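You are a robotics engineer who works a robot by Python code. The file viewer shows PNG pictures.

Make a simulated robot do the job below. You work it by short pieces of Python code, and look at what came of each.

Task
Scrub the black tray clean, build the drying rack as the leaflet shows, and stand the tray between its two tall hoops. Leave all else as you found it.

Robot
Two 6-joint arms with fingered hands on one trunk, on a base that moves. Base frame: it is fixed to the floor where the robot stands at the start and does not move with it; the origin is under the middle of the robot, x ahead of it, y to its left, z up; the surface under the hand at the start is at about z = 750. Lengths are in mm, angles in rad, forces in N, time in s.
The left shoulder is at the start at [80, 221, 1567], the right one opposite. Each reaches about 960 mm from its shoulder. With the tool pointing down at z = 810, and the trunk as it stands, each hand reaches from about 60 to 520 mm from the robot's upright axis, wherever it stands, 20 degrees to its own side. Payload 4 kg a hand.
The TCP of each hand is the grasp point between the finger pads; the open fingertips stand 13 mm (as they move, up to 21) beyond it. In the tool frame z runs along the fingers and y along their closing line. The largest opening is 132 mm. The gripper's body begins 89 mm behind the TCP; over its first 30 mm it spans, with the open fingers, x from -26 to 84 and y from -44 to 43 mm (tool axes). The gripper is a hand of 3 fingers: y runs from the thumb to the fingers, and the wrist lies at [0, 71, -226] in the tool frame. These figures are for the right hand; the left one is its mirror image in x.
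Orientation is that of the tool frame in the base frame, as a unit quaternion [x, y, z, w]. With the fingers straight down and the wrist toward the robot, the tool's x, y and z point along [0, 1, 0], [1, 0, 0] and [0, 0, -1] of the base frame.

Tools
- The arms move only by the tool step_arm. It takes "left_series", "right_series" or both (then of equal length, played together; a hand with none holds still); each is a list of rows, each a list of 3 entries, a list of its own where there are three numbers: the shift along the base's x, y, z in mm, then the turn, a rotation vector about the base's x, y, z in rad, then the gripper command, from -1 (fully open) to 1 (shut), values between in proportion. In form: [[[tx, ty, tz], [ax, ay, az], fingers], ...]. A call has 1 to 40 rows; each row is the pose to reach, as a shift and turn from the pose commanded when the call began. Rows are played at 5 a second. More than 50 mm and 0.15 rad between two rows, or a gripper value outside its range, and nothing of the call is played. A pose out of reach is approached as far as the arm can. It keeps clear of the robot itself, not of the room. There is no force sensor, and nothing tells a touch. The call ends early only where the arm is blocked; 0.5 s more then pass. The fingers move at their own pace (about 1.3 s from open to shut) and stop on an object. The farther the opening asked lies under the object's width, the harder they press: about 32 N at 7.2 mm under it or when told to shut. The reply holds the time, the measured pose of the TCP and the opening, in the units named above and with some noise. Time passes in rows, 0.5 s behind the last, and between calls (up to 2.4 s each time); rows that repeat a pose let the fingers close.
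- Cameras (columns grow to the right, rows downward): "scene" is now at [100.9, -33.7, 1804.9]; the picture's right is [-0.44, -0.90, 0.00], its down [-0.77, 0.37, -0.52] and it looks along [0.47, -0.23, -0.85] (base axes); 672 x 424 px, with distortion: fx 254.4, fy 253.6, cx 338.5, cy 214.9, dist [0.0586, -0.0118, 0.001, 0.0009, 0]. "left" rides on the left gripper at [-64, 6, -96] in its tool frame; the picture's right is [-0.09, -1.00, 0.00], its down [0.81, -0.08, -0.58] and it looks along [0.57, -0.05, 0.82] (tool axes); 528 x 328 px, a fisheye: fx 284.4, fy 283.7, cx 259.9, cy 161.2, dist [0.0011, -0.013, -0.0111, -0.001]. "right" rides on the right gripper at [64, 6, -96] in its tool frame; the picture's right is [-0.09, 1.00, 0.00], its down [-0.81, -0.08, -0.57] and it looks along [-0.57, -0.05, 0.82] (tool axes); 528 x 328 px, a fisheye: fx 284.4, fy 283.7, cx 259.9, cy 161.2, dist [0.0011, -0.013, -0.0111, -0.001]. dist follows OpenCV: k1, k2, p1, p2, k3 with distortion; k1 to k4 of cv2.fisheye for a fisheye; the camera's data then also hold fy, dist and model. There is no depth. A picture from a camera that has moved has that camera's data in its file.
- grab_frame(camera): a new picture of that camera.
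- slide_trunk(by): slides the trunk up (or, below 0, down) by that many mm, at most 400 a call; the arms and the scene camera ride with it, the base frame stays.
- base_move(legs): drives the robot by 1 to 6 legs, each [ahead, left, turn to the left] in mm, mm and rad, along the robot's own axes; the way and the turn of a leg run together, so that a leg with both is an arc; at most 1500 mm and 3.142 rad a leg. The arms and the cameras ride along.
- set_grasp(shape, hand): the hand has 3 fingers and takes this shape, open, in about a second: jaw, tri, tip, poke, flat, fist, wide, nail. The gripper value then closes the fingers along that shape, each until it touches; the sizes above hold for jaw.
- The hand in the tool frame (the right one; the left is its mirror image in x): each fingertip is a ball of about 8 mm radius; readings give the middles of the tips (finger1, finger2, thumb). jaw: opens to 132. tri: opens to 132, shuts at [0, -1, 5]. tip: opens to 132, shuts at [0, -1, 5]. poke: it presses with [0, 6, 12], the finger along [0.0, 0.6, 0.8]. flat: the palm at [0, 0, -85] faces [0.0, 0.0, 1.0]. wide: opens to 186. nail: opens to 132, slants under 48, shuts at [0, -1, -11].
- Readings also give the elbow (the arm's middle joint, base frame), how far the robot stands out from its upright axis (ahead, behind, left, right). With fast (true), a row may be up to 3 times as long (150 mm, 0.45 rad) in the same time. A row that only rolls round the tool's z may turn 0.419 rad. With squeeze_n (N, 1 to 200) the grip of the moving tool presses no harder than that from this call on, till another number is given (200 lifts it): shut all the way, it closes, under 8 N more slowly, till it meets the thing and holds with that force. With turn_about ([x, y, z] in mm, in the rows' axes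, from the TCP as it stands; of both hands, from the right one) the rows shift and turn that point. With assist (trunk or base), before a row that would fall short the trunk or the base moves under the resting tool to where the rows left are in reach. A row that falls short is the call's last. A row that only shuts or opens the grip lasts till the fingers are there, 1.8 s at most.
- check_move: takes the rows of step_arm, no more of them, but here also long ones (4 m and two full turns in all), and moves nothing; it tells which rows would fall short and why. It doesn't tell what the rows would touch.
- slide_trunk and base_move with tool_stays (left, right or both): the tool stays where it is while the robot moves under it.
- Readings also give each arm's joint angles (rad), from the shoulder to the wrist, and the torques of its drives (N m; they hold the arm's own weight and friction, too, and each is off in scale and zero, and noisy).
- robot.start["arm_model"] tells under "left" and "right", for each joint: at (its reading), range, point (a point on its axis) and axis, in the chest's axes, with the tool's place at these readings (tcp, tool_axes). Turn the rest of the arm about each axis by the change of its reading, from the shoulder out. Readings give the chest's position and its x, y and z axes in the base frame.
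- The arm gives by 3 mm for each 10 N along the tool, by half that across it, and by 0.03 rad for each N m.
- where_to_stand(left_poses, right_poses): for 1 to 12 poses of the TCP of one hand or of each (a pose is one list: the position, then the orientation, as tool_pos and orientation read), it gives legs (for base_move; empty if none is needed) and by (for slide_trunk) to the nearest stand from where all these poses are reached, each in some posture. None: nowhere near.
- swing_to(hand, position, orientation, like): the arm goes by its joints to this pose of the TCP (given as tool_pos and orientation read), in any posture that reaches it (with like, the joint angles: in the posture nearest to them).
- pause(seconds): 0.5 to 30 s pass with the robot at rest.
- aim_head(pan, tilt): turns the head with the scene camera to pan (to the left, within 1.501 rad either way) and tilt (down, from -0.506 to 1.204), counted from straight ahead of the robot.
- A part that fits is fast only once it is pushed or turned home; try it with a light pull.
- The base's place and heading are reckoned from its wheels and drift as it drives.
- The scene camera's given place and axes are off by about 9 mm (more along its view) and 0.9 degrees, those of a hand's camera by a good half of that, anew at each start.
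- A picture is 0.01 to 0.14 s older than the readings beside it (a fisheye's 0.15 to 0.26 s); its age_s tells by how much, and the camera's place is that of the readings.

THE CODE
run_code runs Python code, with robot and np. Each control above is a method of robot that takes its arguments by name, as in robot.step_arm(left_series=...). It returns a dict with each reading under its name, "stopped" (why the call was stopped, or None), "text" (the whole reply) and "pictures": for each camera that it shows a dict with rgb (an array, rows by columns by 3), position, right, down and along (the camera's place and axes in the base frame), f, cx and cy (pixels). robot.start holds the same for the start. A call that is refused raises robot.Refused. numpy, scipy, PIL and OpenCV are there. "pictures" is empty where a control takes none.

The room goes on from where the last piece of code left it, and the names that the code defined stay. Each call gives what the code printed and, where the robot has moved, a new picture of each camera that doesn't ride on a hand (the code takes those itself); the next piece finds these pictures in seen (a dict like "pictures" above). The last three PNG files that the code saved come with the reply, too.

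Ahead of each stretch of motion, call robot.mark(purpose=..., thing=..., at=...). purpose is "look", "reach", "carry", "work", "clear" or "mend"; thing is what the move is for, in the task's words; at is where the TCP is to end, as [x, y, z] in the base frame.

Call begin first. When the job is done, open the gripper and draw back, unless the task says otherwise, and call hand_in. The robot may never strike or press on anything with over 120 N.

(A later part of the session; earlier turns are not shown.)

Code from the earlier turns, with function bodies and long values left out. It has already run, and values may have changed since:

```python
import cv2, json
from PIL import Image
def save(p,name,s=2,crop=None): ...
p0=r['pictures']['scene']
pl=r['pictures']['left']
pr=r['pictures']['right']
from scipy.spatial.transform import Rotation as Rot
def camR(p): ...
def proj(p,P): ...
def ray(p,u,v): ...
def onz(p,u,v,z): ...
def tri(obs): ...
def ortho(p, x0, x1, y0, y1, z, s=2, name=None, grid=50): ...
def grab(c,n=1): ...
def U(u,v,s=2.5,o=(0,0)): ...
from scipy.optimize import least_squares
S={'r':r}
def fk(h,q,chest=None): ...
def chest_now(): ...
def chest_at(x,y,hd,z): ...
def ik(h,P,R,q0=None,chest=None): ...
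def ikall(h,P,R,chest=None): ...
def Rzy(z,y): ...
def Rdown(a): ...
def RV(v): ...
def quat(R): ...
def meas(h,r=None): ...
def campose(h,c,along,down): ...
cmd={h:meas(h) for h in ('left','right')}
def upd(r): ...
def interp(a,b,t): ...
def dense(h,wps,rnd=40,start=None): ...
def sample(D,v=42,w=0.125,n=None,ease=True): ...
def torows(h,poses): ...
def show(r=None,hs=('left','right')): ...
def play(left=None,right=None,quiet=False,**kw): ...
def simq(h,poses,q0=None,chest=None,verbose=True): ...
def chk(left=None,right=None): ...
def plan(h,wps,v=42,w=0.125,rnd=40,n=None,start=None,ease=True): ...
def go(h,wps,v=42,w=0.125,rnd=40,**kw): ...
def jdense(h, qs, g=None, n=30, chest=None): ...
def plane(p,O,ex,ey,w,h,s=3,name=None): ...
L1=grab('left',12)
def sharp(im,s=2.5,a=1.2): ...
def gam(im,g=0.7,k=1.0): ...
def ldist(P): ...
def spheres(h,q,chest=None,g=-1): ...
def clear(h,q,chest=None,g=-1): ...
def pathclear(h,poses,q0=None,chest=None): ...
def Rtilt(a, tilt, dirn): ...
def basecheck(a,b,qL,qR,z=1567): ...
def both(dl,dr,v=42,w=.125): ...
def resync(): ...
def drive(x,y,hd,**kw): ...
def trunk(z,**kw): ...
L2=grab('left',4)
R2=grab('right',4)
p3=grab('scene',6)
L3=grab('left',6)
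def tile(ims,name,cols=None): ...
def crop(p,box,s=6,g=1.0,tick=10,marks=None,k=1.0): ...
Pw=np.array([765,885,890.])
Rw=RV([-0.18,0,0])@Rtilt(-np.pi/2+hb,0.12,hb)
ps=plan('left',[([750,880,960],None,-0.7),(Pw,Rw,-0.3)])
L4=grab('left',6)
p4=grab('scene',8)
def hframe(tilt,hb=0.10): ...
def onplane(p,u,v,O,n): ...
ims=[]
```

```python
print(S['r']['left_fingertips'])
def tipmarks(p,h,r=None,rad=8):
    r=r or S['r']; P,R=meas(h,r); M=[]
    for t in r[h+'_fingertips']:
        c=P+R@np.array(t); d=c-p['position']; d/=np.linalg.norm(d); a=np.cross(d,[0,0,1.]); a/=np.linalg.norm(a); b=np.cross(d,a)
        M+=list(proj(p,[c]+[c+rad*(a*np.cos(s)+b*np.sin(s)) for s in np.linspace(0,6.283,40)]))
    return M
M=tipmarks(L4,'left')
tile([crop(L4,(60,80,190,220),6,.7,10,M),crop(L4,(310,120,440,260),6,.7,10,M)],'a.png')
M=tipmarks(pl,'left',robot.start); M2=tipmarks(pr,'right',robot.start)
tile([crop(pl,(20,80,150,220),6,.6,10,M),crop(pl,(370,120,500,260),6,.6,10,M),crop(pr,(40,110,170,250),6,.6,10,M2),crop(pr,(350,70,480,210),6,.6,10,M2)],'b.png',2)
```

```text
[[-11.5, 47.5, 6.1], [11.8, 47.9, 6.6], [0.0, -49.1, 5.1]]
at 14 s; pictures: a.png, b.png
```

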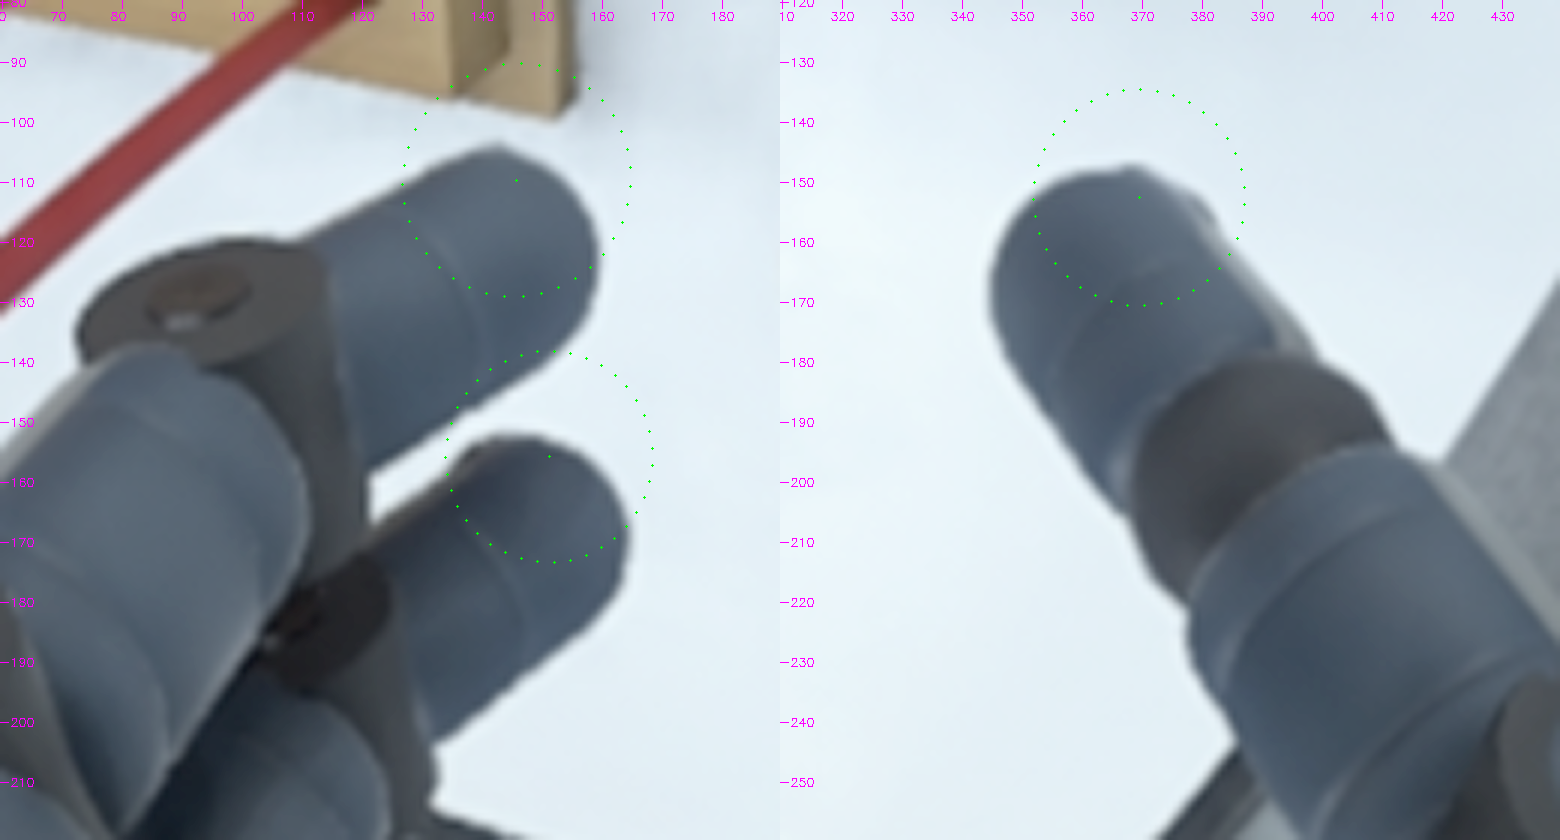

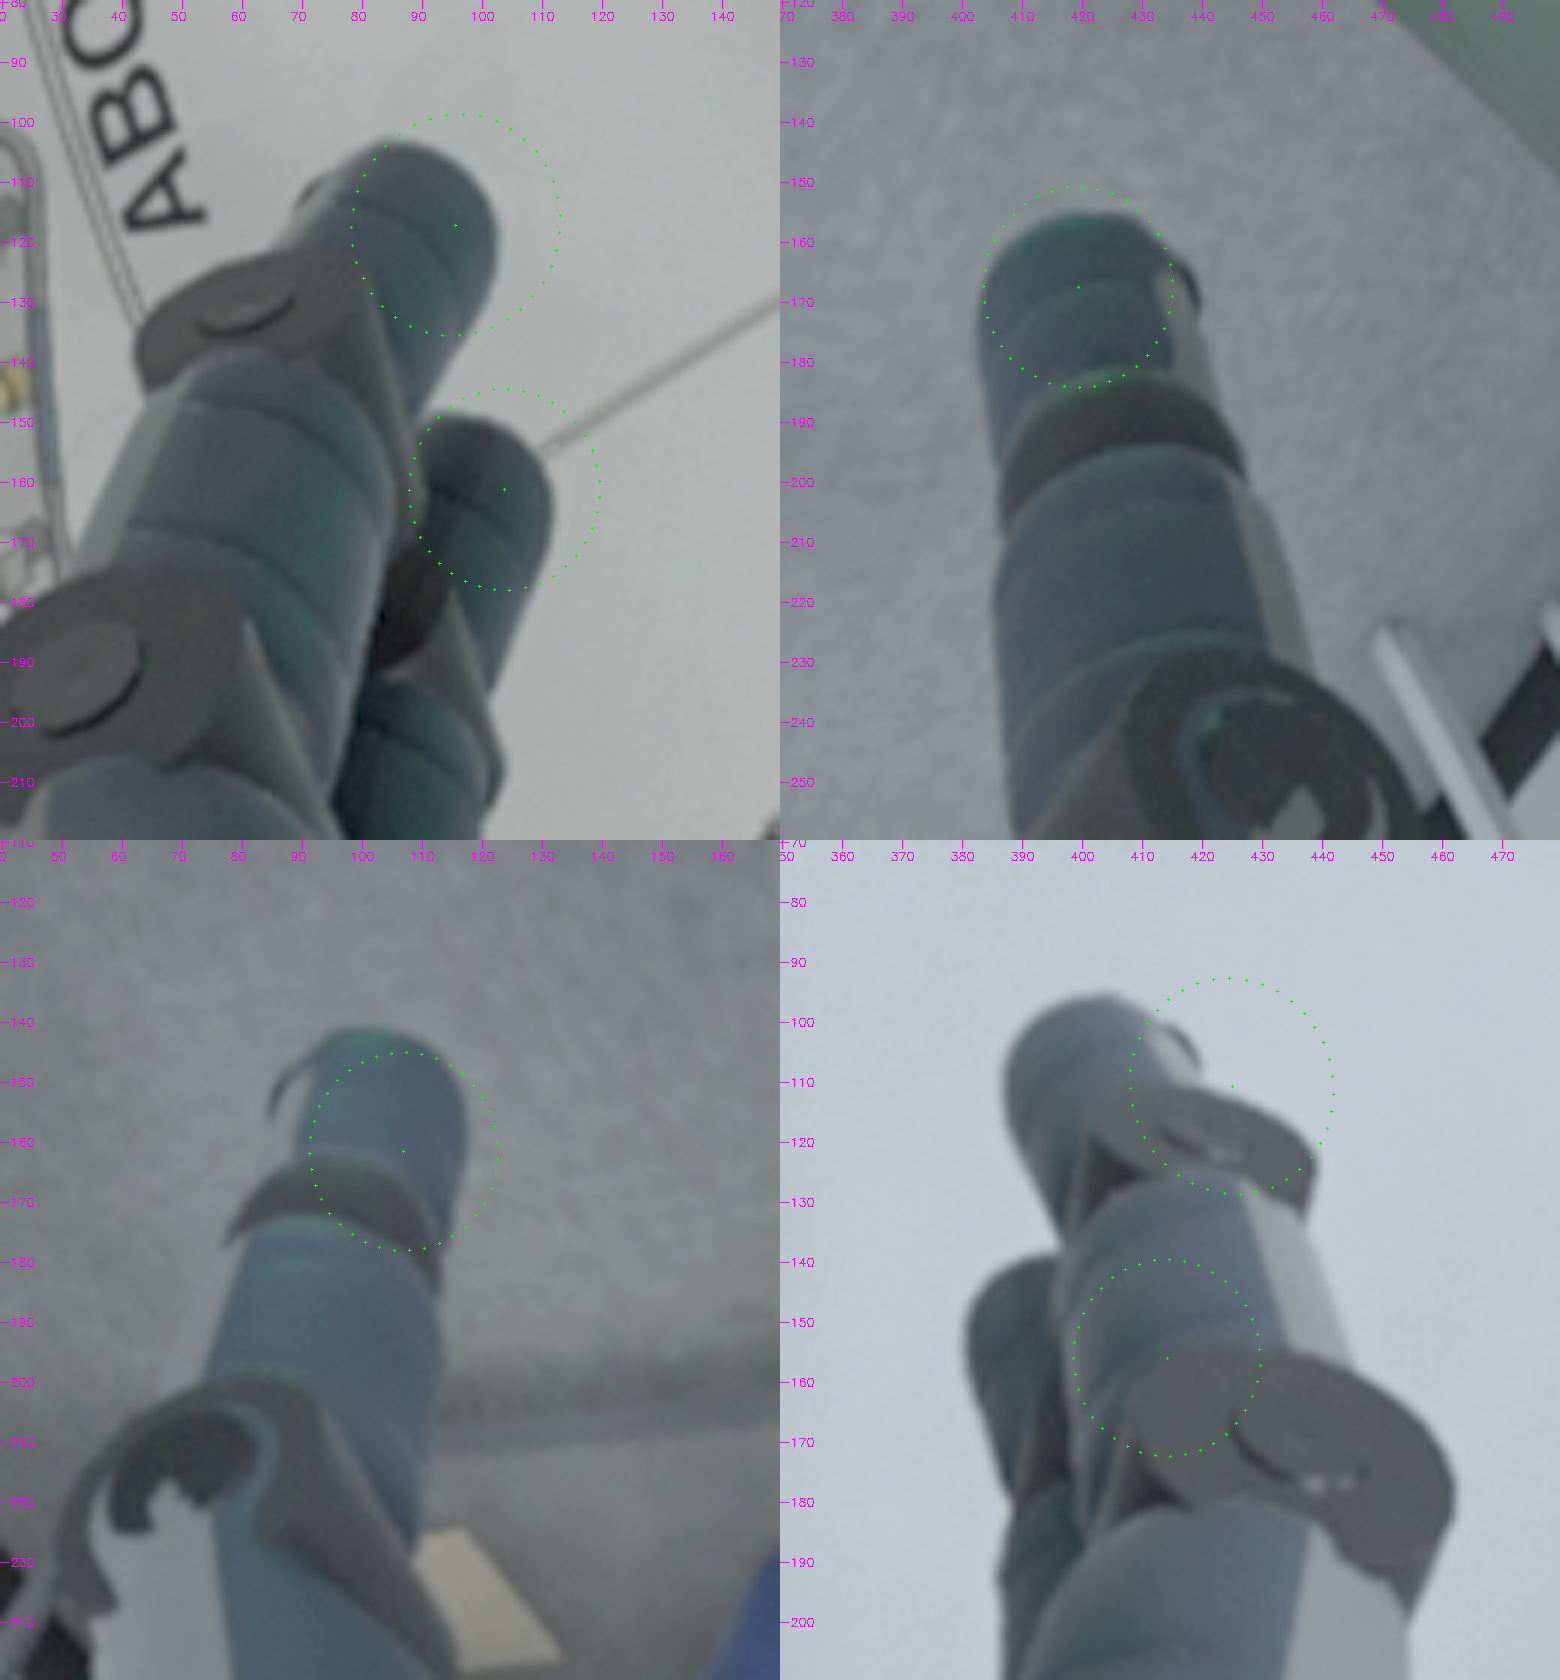

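```python
P,T=meas('left')
for i in range(5):
    rr=robot.grab_frame(camera='left'); p=rr['pictures']['left']
    print(T.T@(p['position']-P), np.round(camR(p)@T,4).ravel().tolist(), p['position'],p['age_s'])
print(rr['text'],rr['taken'])
print(T.T@(L4['position']-P), np.round(camR(L4)@T,4).ravel().tolist())
P,T=meas('left',robot.start); print(T.T@(pl['position']-P), np.round(camR(pl)@T,4).ravel().tolist())
P,T=meas('right'); p=grab('right'); print(T.T@(p['position']-P), np.round(camR(p)@T,4).ravel().tolist())
P,T=meas('right',robot.start); print(T.T@(pr['position']-P), np.round(camR(pr)@T,4).ravel().tolist())
print(S['r']['text'])
```

```text
[-60.96   5.37 -94.7 ] [-0.0937, -0.9957, -0.0008, 0.8132, -0.076, -0.5771, 0.5745, -0.0546, 0.8168] [693.1 888.7 975.7] 0.218
[-60.96   5.37 -94.7 ] [-0.0937, -0.9957, -0.0008, 0.8132, -0.076, -0.5771, 0.5745, -0.0546, 0.8168] [693.1 888.7 975.7] 0.218
[-60.96   5.37 -94.7 ] [-0.0937, -0.9957, -0.0008, 0.8132, -0.076, -0.5771, 0.5745, -0.0546, 0.8168] [693.1 888.7 975.7] 0.218
[-60.96   5.37 -94.7 ] [-0.0937, -0.9957, -0.0008, 0.8132, -0.076, -0.5771, 0.5745, -0.0546, 0.8168] [693.1 888.7 975.7] 0.218
[-60.96   5.37 -94.7 ] [-0.0937, -0.9957, -0.0008, 0.8132, -0.076, -0.5771, 0.5745, -0.0546, 0.8168] [693.1 888.7 975.7] 0.218
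taken 
[-60.96   5.37 -94.7 ] [-0.0937, -0.9957, -0.0008, 0.8132, -0.076, -0.5771, 0.5745, -0.0546, 0.8168]
[-64.8    6.93 -93.92] [-0.0929, -0.9957, 0.0022, 0.8138, -0.0772, -0.576, 0.5736, -0.0518, 0.8175]
[ 64.19   6.98 -96.04] [-0.093, 0.9957, 0.0002, -0.8152, -0.076, -0.5742, -0.5717, -0.0536, 0.8187]
[ 63.63   5.73 -97.1 ] [-0.0926, 0.9957, 0.0004, -0.8135, -0.0754, -0.5768, -0.5743, -0.0538, 0.8169]
t: 14.0
left_tool_pos: [763.8, 886.2, 887.9]
left_orientation: [0.993, 0.064, 0.054, 0.089]
left_finger_gap: 82.3
left_shape: jaw
left_fingertips: [[-11.5, 47.5, 6.1], [11.8, 47.9, 6.6], [0.0, -49.1, 5.1]]
left_joint angles: [0.356, 0.115, 0.0, 1.342, -0.487, -1.237, -1.74]
left_joint torques: [0.23, 8.75, 0.58, 5.01, -0.31, 0.08, -0.07]
left_elbow: [441.3, 712.4, 1199.9]
right_tool_pos: [885.1, 93.9, 1128.4]
right_orientation: [0.646, 0.64, 0.212, 0.359]
right_finger_gap: 131.8
right_shape: jaw
right_fingertips: [[12.3, 74.0, 5.2], [-12.6, 73.9, 6.0], [-0.5, -74.4, 3.6]]
right_joint angles: [0.344, 0.038, 0.0, 2.044, -0.166, -1.899, -0.246]
right_joint torques: [-1.27, 9.75, 0.46, 7.85, -0.2, 0.44, 0.04]
right_elbow: [458.2, 225.9, 1194.1]
left joints allow a turn about the tool's z of: [0.873, -5.061]
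trunk travel left (down, up): [-820.0, 20.0]
robot x, y, heading: [307.4, 448.2, 0.09]
stands out: [611.0, 290.0, 478.0, 426.0]
chest position: [311.3, 448.7, 1567.1]
chest axes: [[0.996, 0.0889, -0.0018], [-0.0889, 0.996, 0.0], [0.0018, 0.0002, 1.0]]
head pan, tilt: [0.349, 1.049]
at 14 s; pictures: none, as the robot has not moved
```

```python
def orth(M): return Rot.from_matrix(M).as_matrix()
NOM={'left':dict(p=np.array([-64,6,-96.]),R=orth(np.array([[-0.0932,-0.9957,0],[0.8136,-0.0762,-0.5764],[0.574,-0.0536,0.8172]]))),
     'right':dict(p=np.array([64,6,-96.]),R=orth(np.array([[-0.0932,0.9957,0],[-0.8136,-0.0762,-0.5764],[-0.574,-0.0536,0.8172]])))}
def mkcam(base,pos,R):
    q=dict(base); q['position']=np.array(pos,float); q['right'],q['down'],q['along']=R; return q
def fitmount(h,base,obs):
    def f(x):
        c=mkcam(base,NOM[h]['p']+x[:3],NOM[h]['R']@RV(x[3:]).T)
        return np.r_[(proj(c,[o[0] for o in obs])-np.array([o[1] for o in obs])).ravel()/1.2,x[:3]/3.5,x[3:]/0.006]
    s=least_squares(f,np.zeros(6)); print(h,s.x[:3],np.round(s.x[3:],4).tolist(),s.fun[:-6]*1.2)
    return dict(p=NOM[h]['p']+s.x[:3],R=NOM[h]['R']@RV(s.x[3:]).T)
obsL=[([-12,74,5],(85.5,120.5)),([12,74,5],(96,164.5)),([0,-75,4],(419.5,171)),([-11.8,47.7,6.3],(140.5,122.5)),([11.8,47.7,6.3],(147,169.5)),([0,-49,5.1],(362.5,166))]
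obsR=[([12,74,5],(403,111.5)),([-12,74,5],(395,154)),([0,-75,4],(102,156.5))]
MT={'left':fitmount('left',pl,obsL),'right':fitmount('right',pr,obsR)}
def toolcam(p,h,P=None,T=None):
    if P is None: P,T=meas(h,p.get('r'))
    return mkcam(p,P+T@MT[h]['p'],MT[h]['R']@T.T)
def camtool(p,h):
    T=orth(camR(p).T@NOM[h]['R']); return p['position']-T@NOM[h]['p'],T
_grab=grab
def grab(c,n=4):
    p=_grab(c,n); p['r']=S['r']; p['cam']=c; return p
print('cam-derived tool',camtool(L4,'left')[0],'reading',meas('left')[0],'fk',fk('left',S['r']['left_joint angles'])[0])
p=grab('right',1); print('cam-derived tool',camtool(p,'right')[0],'reading',meas('right')[0],'fk',fk('right',S['r']['right_joint angles'])[0])
print('L1',camtool(L1,'left')[0],[392.7,65.7,983.9]); print('L2',camtool(L2,'left')[0],[431.7,353.7,1030.6]); print('L3',camtool(L3,'left')[0],[706.1,838,1032])
print('R2',camtool(R2,'right')[0],[544.4,-404.7,1127.7])
L3c=toolcam(L3,'left',*camtool(L3,'left')); L4c=toolcam(L4,'left',*camtool(L4,'left'))
for n,a,b in [('junc',(259.5,26.2),(235,36.3)),('s1',(241,99.5),(204.5,158)),('s2',(255,101.3),(226,163)),('hc',(251,76),(224,121)),('red',(174,52),(118.5,77.5)),('corner',(195,64.5),(154,98.5))]:
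    print(n,tri([(L3c,*a),(L4c,*b)]))
```

```text
left [-0.95 -2.54  5.34] [-0.0038, -0.0016, -0.0002] [-0.12  0.21  0.47  1.24 -3.99  0.15 -0.64 -0.49 -0.16 -0.98  4.01 -0.3 ]
right [ 2.58  6.78 -8.33] [-0.0002, -0.001, -0.0054] [ 0.3  -0.59  0.37  0.05 -0.21  0.71]
cam-derived tool [766.92 887.14 886.84] reading [763.8 886.2 887.9] fk [763.56 886.14 888.69]
cam-derived tool [ 885.91   94.39 1128.96] reading [ 885.1   93.9 1128.4] fk [ 883.01   94.77 1129.32]
L1 [394.56  66.13 984.08] [392.7, 65.7, 983.9]
L2 [ 433.98  353.64 1030.07] [431.7, 353.7, 1030.6]
L3 [ 708.59  838.66 1031.45] [706.1, 838, 1032]
R2 [ 542.52 -404.59 1128.4 ] [544.4, -404.7, 1127.7]
junc (array([755.84, 845.5 , 773.99]), [[0.1, -0.1], [-0.1, 0.2]])
s1 (array([849.9 , 843.89, 804.59]), [[0.0, 0.0], [-0.0, -0.0]])
s2 (array([848.05, 862.24, 804.91]), [[-0.0, -0.0], [0.0, 0.0]])
hc (array([824.43, 850.62, 783.08]), [[-0.0, -0.0], [-0.0, 0.0]])
red (array([812.42, 744.76, 777.04]), [[-0.0, 0.0], [0.0, -0.1]])
corner (array([839.11, 771.73, 756.78]), [[-0.0, 0.0], [0.0, -0.0]])
at 14 s; pictures: none, as the robot has not moved
```

```python
hb=0.10; tl=0.47
f_,l_,n_=hframe(tl,hb); Rg=Rzy(-n_,-l_)
Og=np.array([820.6,849.6,788.6])
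Pg=Og+2*n_
HOOPPTS=[]
for x,zt in ((812,950),(778,950),(744,885),(710,885)):
    for a in np.linspace(0,np.pi/2,6): HOOPPTS.append([x,743-25+25*np.cos(a),zt-25+25*np.sin(a)])
    for z in np.linspace(780,zt-25,8): HOOPPTS.append([x,743,z])
    for y in np.linspace(550,718,10): HOOPPTS.append([x,y,zt])
HOOPPTS=np.array(HOOPPTS)
def hoopclear(h,q,g):
    s=spheres(h,q,None,g); d=(np.linalg.norm(s[:,None,:3]-HOOPPTS[None],axis=2).min(1)-s[:,3]-3); return round(d.min()),int(d.argmin())
ps=plan('left',[(Pg+50*n_+np.array([0,12,0]),Rg,-0.25),(Pg,Rg,-0.25)],rnd=0)
qs=simq('left',ps); print([hoopclear('left',q,-0.25) for q in qs])
```

```text
left rows 6 worst err 0.0 max jump 0.24 end [ 0.17  0.16  0.    0.86 -1.03 -0.75 -0.86] min [ 0.17  0.02  0.    0.86 -1.03 -1.17 -1.66] max [ 0.33  0.16  0.    1.34 -0.52 -0.75 -0.86]
[(66, 30), (55, 27), (45, 27), (35, 27), (27, 15), (14, 15)]
at 14 s; pictures: none, as the robot has not moved
```

```python
Pp=Pg+45*n_+np.array([0,8,0])
robot.mark(purpose='reach',thing='brush',at=Pg.tolist())
go('left',[(Pp,Rg,-0.25)],w=0.1)
L5=grab('left',6); L5c=toolcam(L5,'left',*camtool(L5,'left'))
print(camtool(L5,'left')[0]-meas('left')[0])
Image.fromarray(crop(L5,(0,0,528,328),3,1.2,20,tipmarks(toolcam(L5,'left'),'left'))).save('a.png')
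save(grab('scene',4),'b.png',8,(250,170,380,290))
```

```text
NOTE ["left joints allow a turn about the tool's z of: [0.873, -5.061]"]
left t 15.8 pos [800.8 856.4 830.2] err [ 1.38  0.93 -0.3 ] rot [-0.005, 0.003, -0.002] gap 84.1 q [ 0.2   0.03  0.    1.17 -0.88 -0.82 -1.09] tq [-0.58  6.72  0.59  4.78 -0.57  0.27  0.02]
[ 1.95  0.9  -2.57]
at 16 s; pictures: scene, a.png, b.png
```

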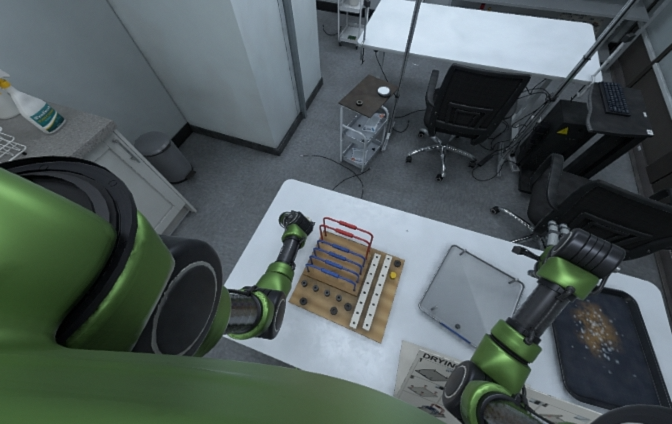

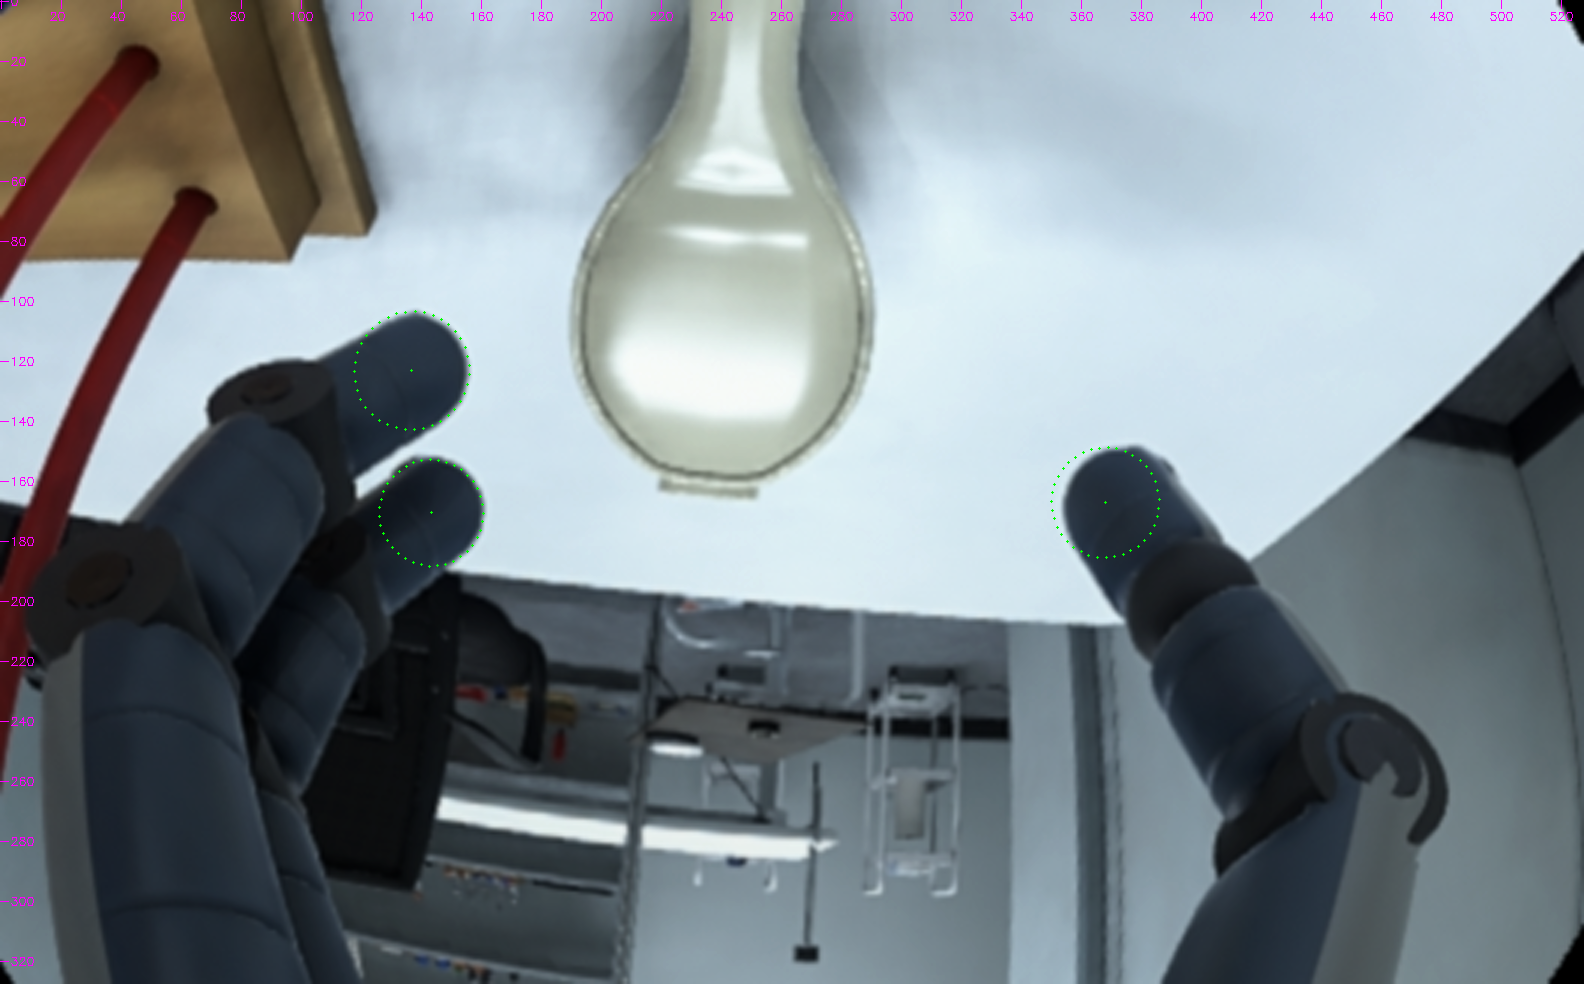

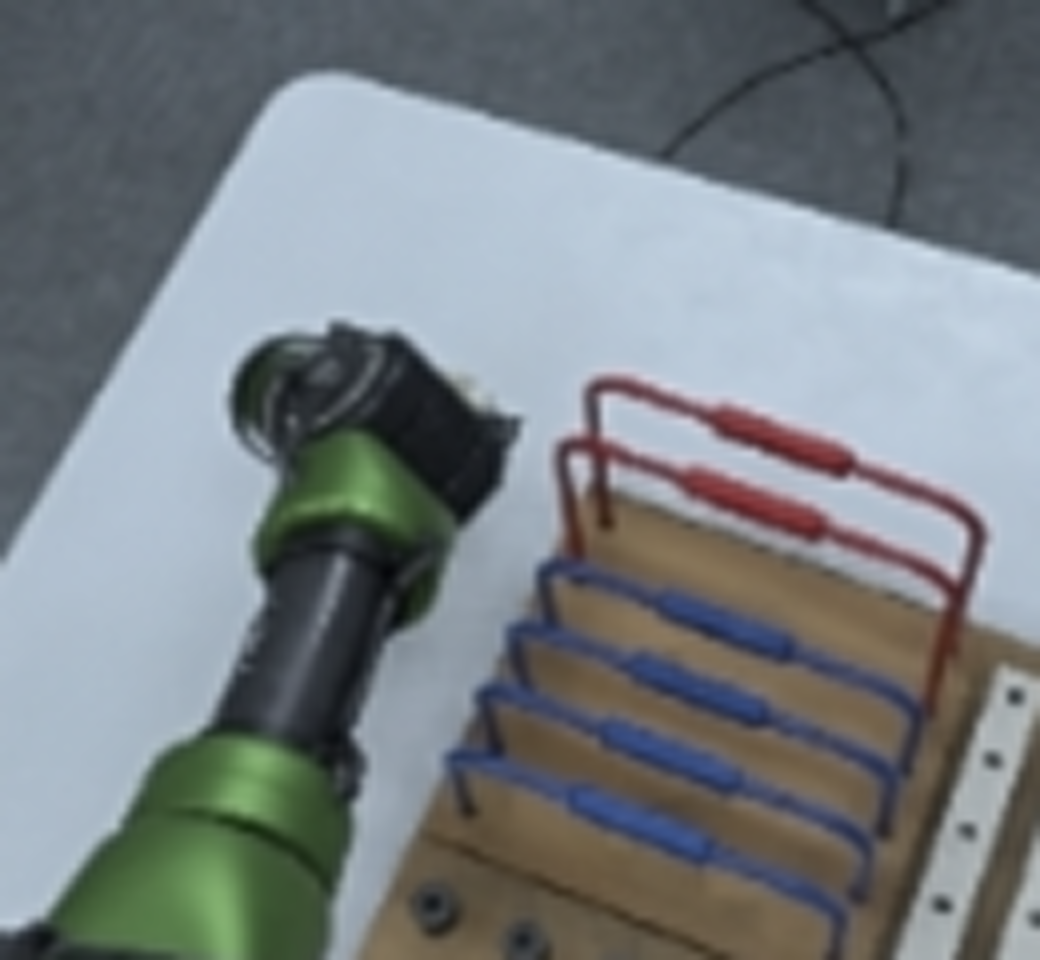

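```python
for n,a,b,c in [('s1',(241,99.5),(204.5,158),(219,162)),('s2',(255,101.3),(226,163),(252,164.5)),('red',(174,52),(118.5,77.5),(64.5,67)),('red2',(174.7,27.7),(116.5,41),(45,20.5)),('corner',(195,64.5),(154,98.5),(121.5,78))]:
    print(n,tri([(L3c,*a),(L4c,*b),(L5c,*c)]),tri([(L3,*a),(L4,*b),(L5,*c)]))
ims=[]
for tl_,z in ((0.47,782),(0.47,786),(0.47,790)):
    f,l,n=hframe(tl_); O=np.array([823.6,850.5,z])
    A=plane(L5c,O,-l,f,80,120,7); B=plane(L4c,O,-l,f,80,120,7)
    a=cv2.cvtColor(A,cv2.COLOR_RGB2GRAY).astype(float); b=cv2.cvtColor(B,cv2.COLOR_RGB2GRAY).astype(float)
    a=np.clip((a-130)*2.3,0,255); b=np.clip((b-130)*2.3,0,255)
    im=np.ascontiguousarray(np.stack([a,b,b],2).astype(np.uint8)); cv2.drawMarker(im,(280,420),(0,255,0),0,20); ims.append(im)
tile(ims,'a.png')
```

```text
s1 (array([850.35, 843.61, 804.06]), [[-0.2, 0.0], [-0.1, -0.1], [0.8, 0.1]]) (array([852.65, 842.1 , 807.68]), [[-0.6, 0.2], [-0.3, -0.7], [1.9, 0.3]])
s2 (array([848.84, 862.2 , 803.9 ]), [[-0.1, -0.0], [0.2, -0.1], [0.1, 0.2]]) (array([851.27, 860.98, 807.44]), [[-0.4, 0.2], [0.1, -0.6], [0.9, 0.3]])
red (array([812.98, 744.16, 775.64]), [[-0.2, -0.1], [0.4, -0.3], [-0.0, 0.8]]) (array([813.62, 742.37, 780.06]), [[-0.5, -0.3], [-0.1, -1.1], [1.6, 2.1]])
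red2 (array([777.62, 742.58, 775.36]), [[-0.1, -0.0], [0.1, -0.2], [0.1, 0.5]]) (array([777.83, 741.08, 780.24]), [[-0.2, -0.3], [-0.4, -1.2], [1.6, 2.1]])
corner (array([838.1 , 772.03, 758.46]), [[0.0, 0.1], [-0.6, -0.1], [0.7, -0.2]]) (array([839.55, 770.08, 762.06]), [[-0.4, -0.1], [-0.9, -0.8], [2.3, 0.7]])
at 16 s; pictures: a.png
```

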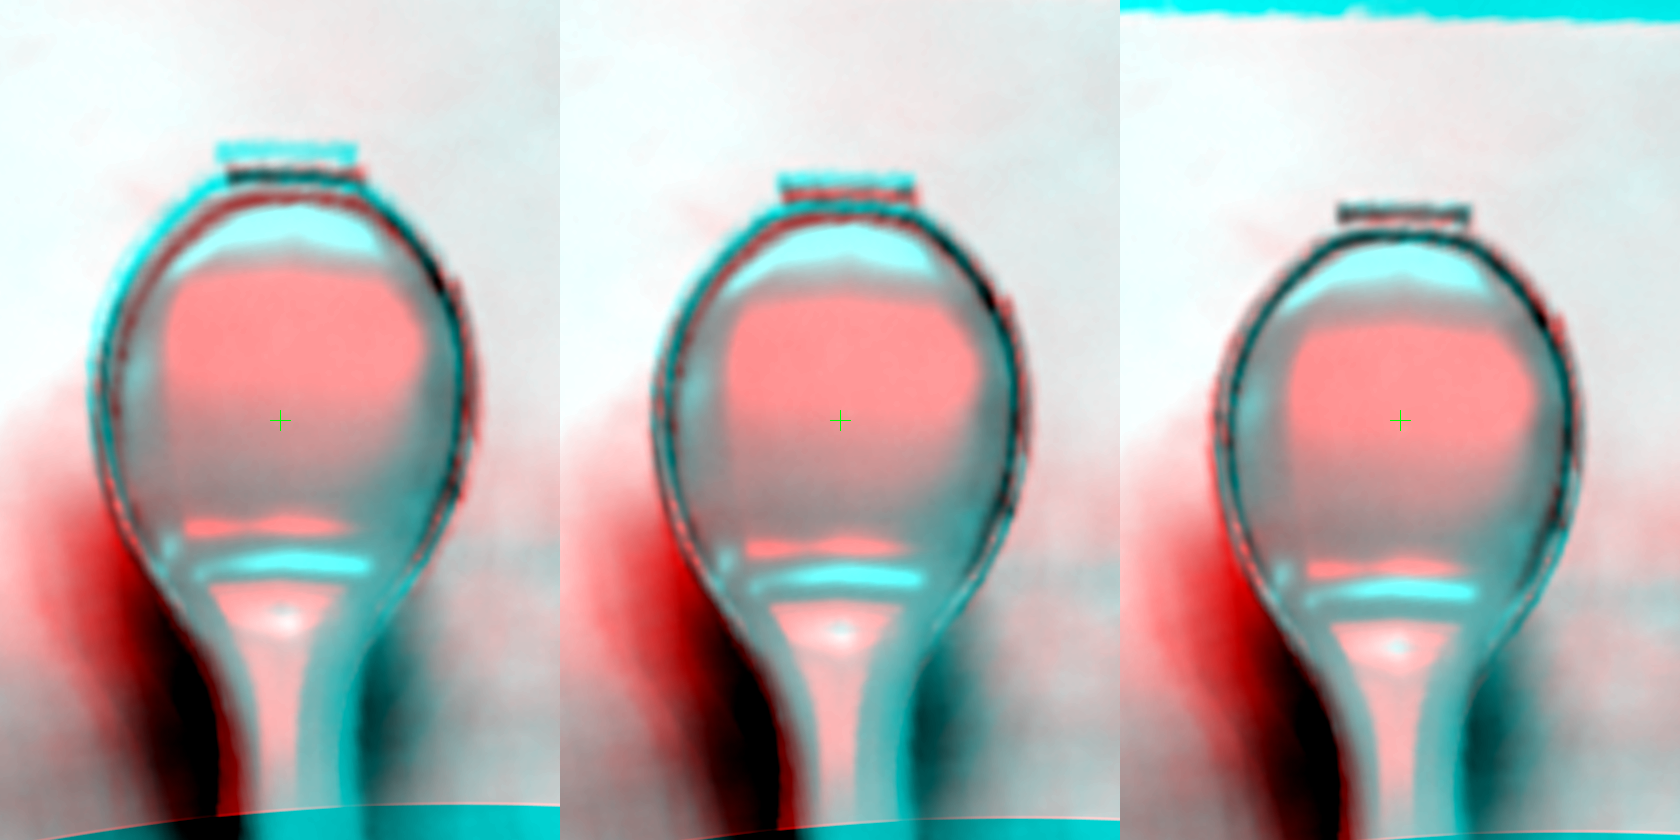

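```python
tl=0.49; f_,l_,n_=hframe(tl,hb); Rg=Rzy(-n_,-l_)
off=camtool(L5,'left')[0]-cmd['left'][0]; print(off)
Pg=np.array([823.6,850.5,788.])+1.5*n_-off
ps=plan('left',[(Pg+15*n_,Rg,-0.2),(Pg,Rg,-0.1)],v=18,rnd=10)
play(left=ps+[(Pg,Rg,1.0)])
BRUSH_PICK=dict(P=Pg.copy(),R=Rg.copy(),base=S['r']['robot x, y, heading'])
print(S['r']['left_fingertips'])
L6=grab('left',6); Image.fromarray(crop(L6,(0,0,528,328),3,1.2,20)).save('a.png')
```

```text
[ 3.33  1.82 -2.87]
NOTE ["left joints allow a turn about the tool's z of: [0.698, -5.061]"]
left t 19.0 pos [821.  851.  791.3] err [ 1.44  2.39 -0.89] rot [-0.001, 0.005, -0.005] gap 12.5 q [ 0.17  0.14  0.    0.89 -1.04 -0.73 -0.85] tq [ 0.09  7.45  0.56  4.36 -0.39 -0.08 -0.06]
[[-11.8, 5.6, 0.2], [12.7, 5.0, 0.4], [0.5, 1.9, -5.8]]
at 19 s; pictures: scene, a.png
```

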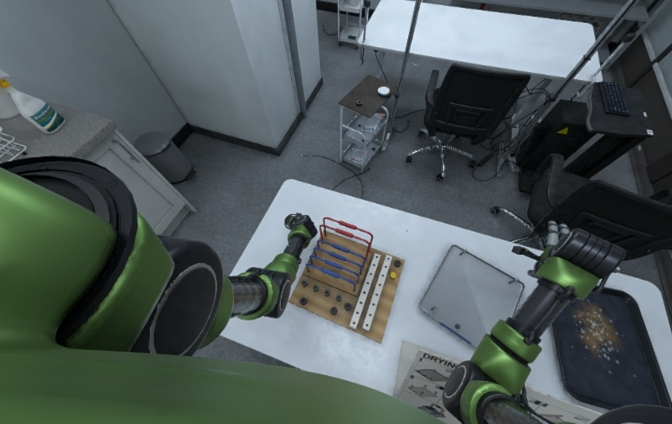

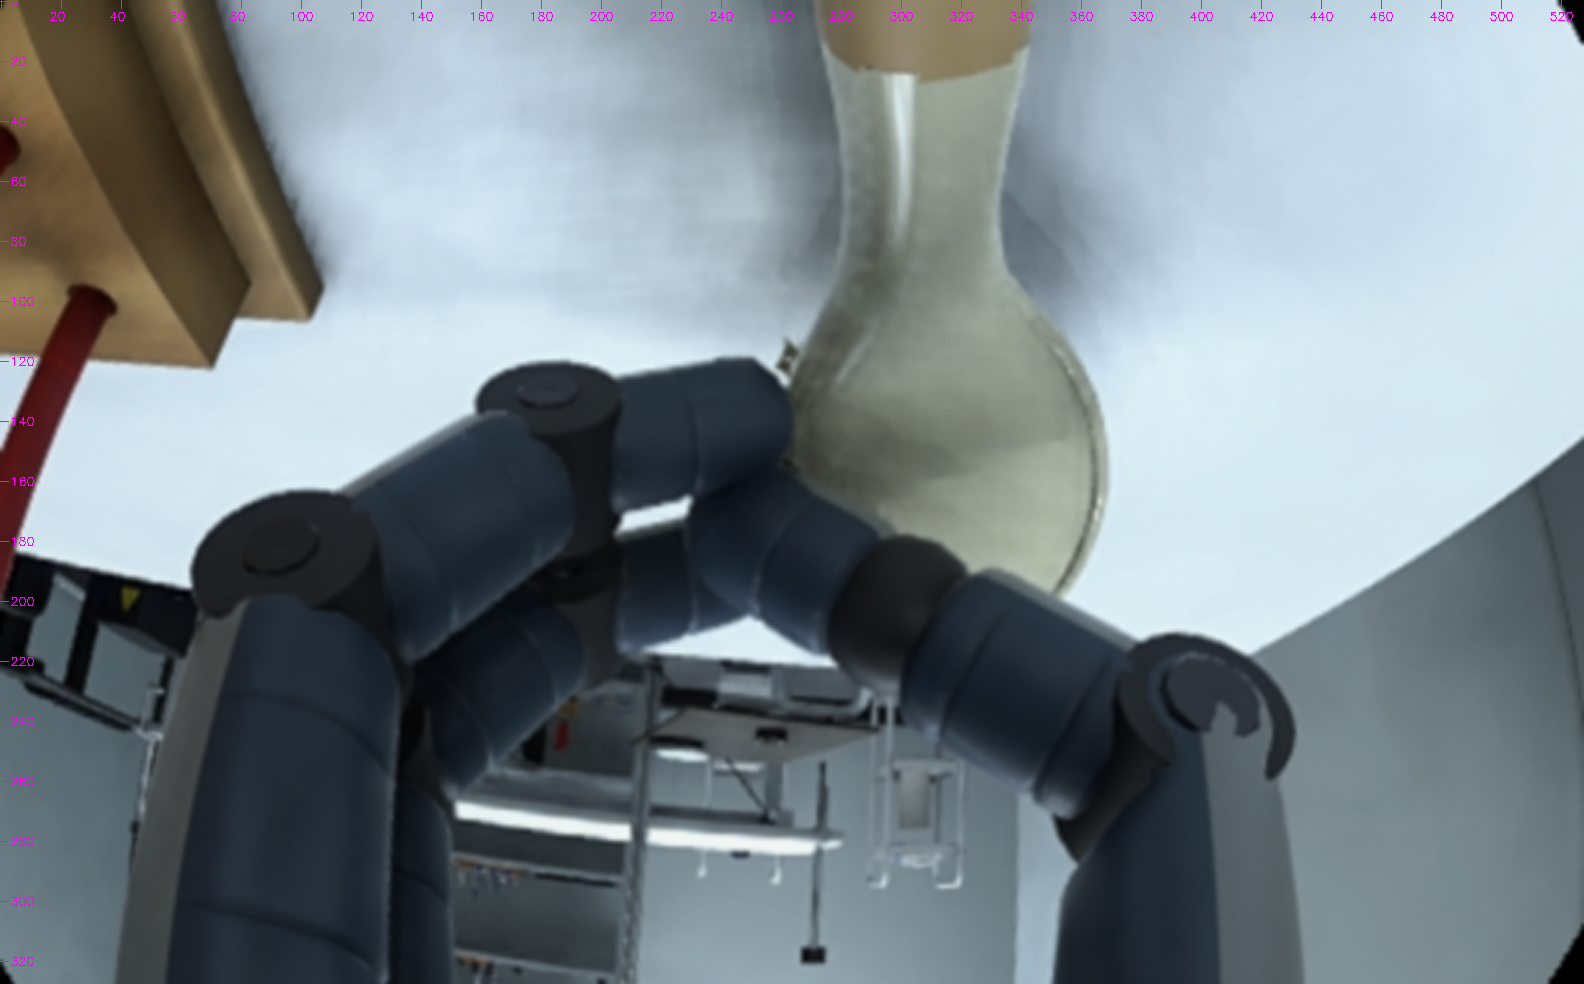

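```python
robot.mark(purpose='mend',thing='brush',at=[755,860,830])
Rh=RV([-0.08,0,0])@Rtilt(-np.pi/2+0.12,0.12,0.12)
ps=[(Pg+2*n_,Rg,0.5),(Pg+6*n_,Rg,0.1)]
ps+=plan('left',[(Pg+30*n_+np.array([0,5,5]),Rg,-0.1),([765,865,840],Rh,0.0)],start=ps[-1],v=30,w=0.1)
qs=simq('left',ps); print([hoopclear('left',q,0) for q in qs])
play(left=ps)
L7=grab('left',6); L7c=toolcam(L7,'left',*camtool(L7,'left'))
Image.fromarray(crop(L7,(0,0,528,328),3,1.2,20)).save('a.png')
p5=grab('scene',4); Image.fromarray(crop(p5,(270,190,340,280),10)).save('b.png')
```

```text
left rows 8 worst err 0.0 max jump 0.2 end [ 0.25  0.12  0.    1.17 -0.65 -1.13 -1.51] min [ 0.17  0.05  0.    0.9  -1.03 -1.13 -1.51] max [ 0.25  0.14  0.    1.18 -0.65 -0.74 -0.85]
[(18, 15), (21, 15), (35, 15), (40, 27), (45, 27), (49, 27), (54, 27), (56, 27)]
NOTE ["left joints allow a turn about the tool's z of: [1.047, -5.061]"]
left t 21.1 pos [766.4 867.  838.4] err [ 1.4  2.  -1.6] rot [-0.005, -0.004, -0.007] gap 65.5 q [ 0.26  0.12  0.    1.18 -0.64 -1.12 -1.52] tq [ 0.28  8.34  0.53  4.79 -0.38  0.05 -0.06]
at 21 s; pictures: scene, a.png, b.png
```

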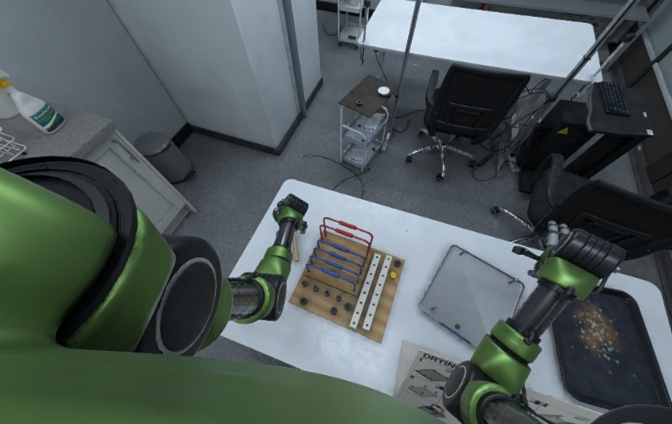

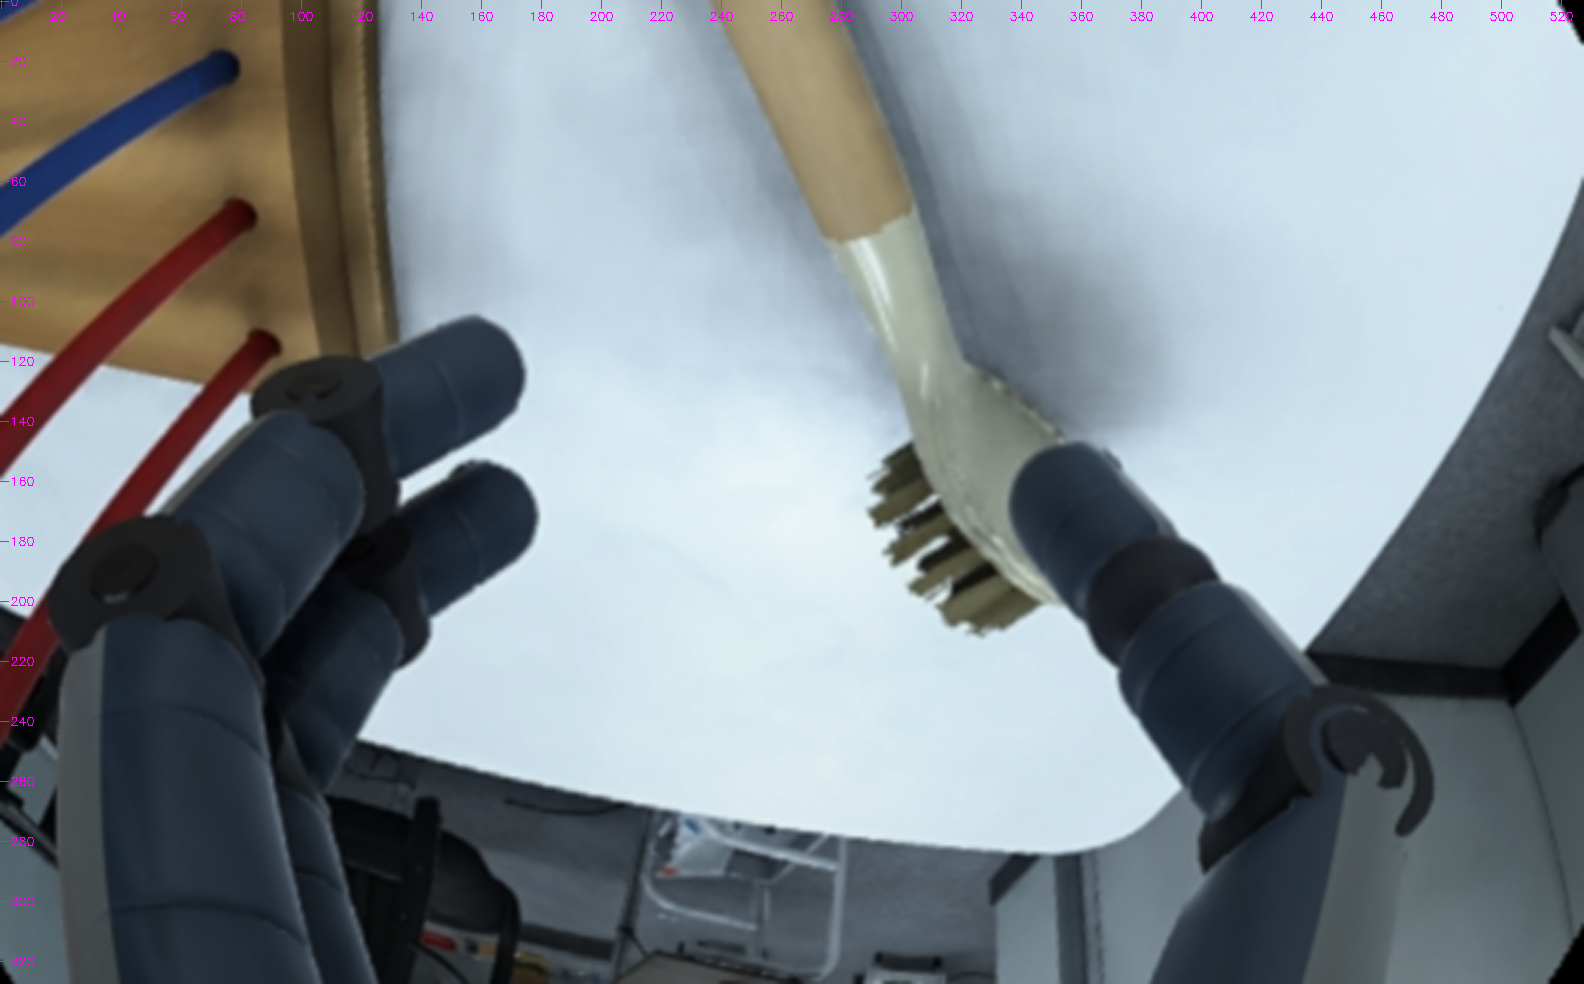

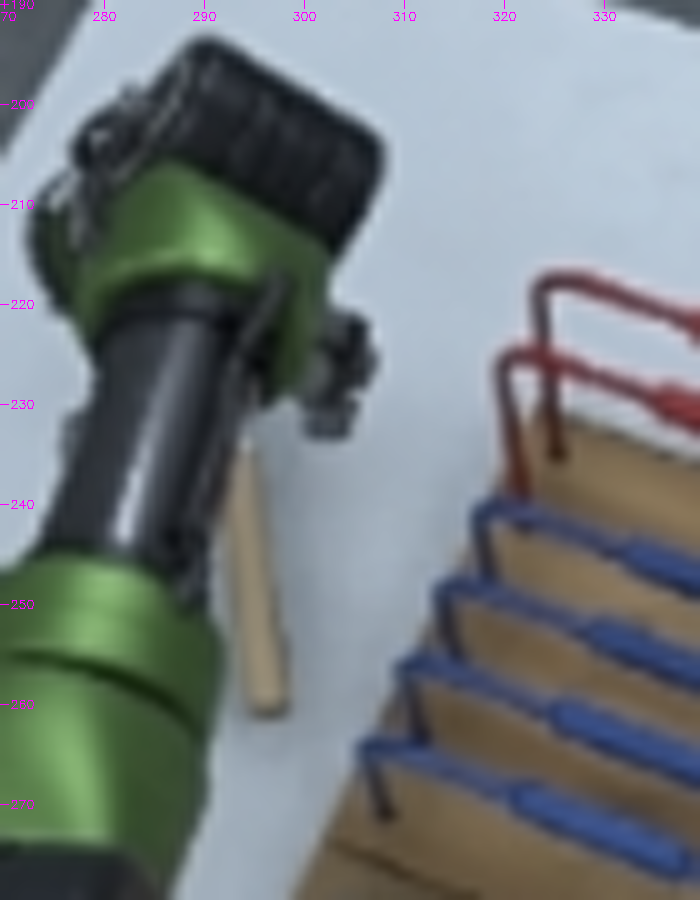

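```python
def cyl_axis(p,e1,e2,rad):
    # two silhouette edges (pixel lists) -> axis point, direction
    ns=[]
    for e in (e1,e2):
        D=np.array([ray(p,*x) for x in e]); n=np.linalg.svd(D)[2][-1]; ns.append((n,D.mean(0)))
    (n1,m1),(n2,m2)=ns
    if n1@m2<0: n1=-n1
    if n2@m1<0: n2=-n2
    d=np.cross(n1,n2); d/=np.linalg.norm(d)
    X=np.linalg.solve(np.array([n1,n2,d]),[rad,rad,0]); return p['position']+X,d
Image.fromarray(crop(L7,(220,0,400,230),6,1.2,10)).save('a.png')
for z in (765,770,775,780):
    print(z,'junction top',onz(L7c,290,77,z),'edges',onz(L7c,277,80,z-8),onz(L7c,304.5,69,z-8),'w',np.linalg.norm(onz(L7c,277,80,z-8)-onz(L7c,304.5,69,z-8)),'near',onz(L7c,262,0,z-10))
b0=np.array([755.8,845.5,774])-onz(p3,299.3,236.7,774); print('scene bias',b0)
print('end',onz(p5,296.2,259.8,762)+b0,'old end',onz(p3,288.7,262,762)+b0,'junc',onz(p5,293.8,234.5,776)+b0)
print('old w',np.linalg.norm(onz(L4c,223,34.5,767)-onz(L4c,248,36.5,767)))
```

```text
765 junction top [759.25 879.89 765.  ] edges [766.84 873.44 757.  ] [754.95 887.91 757.  ] w 18.725439355769044 near [719.59 853.5  755.  ]
770 junction top [757.12 879.36 770.  ] edges [764.58 873.13 762.  ] [753.05 887.15 762.  ] w 18.155585459549815 near [718.78 853.79 760.  ]
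775 junction top [754.99 878.82 775.  ] edges [762.32 872.81 767.  ] [751.15 886.4  767.  ] w 17.58573156333082 near [717.96 854.08 765.  ]
780 junction top [752.85 878.28 780.  ] edges [760.06 872.5  772.  ] [749.25 885.64 772.  ] w 17.015877667111592 near [717.15 854.37 770.  ]
scene bias [-9.54  2.6   0.  ]
end [660.66 809.1  762.  ] old end [637.83 831.74 762.  ] junc [754.95 873.45 776.  ]
old w 19.27168723516863
at 21 s; pictures: a.png
```

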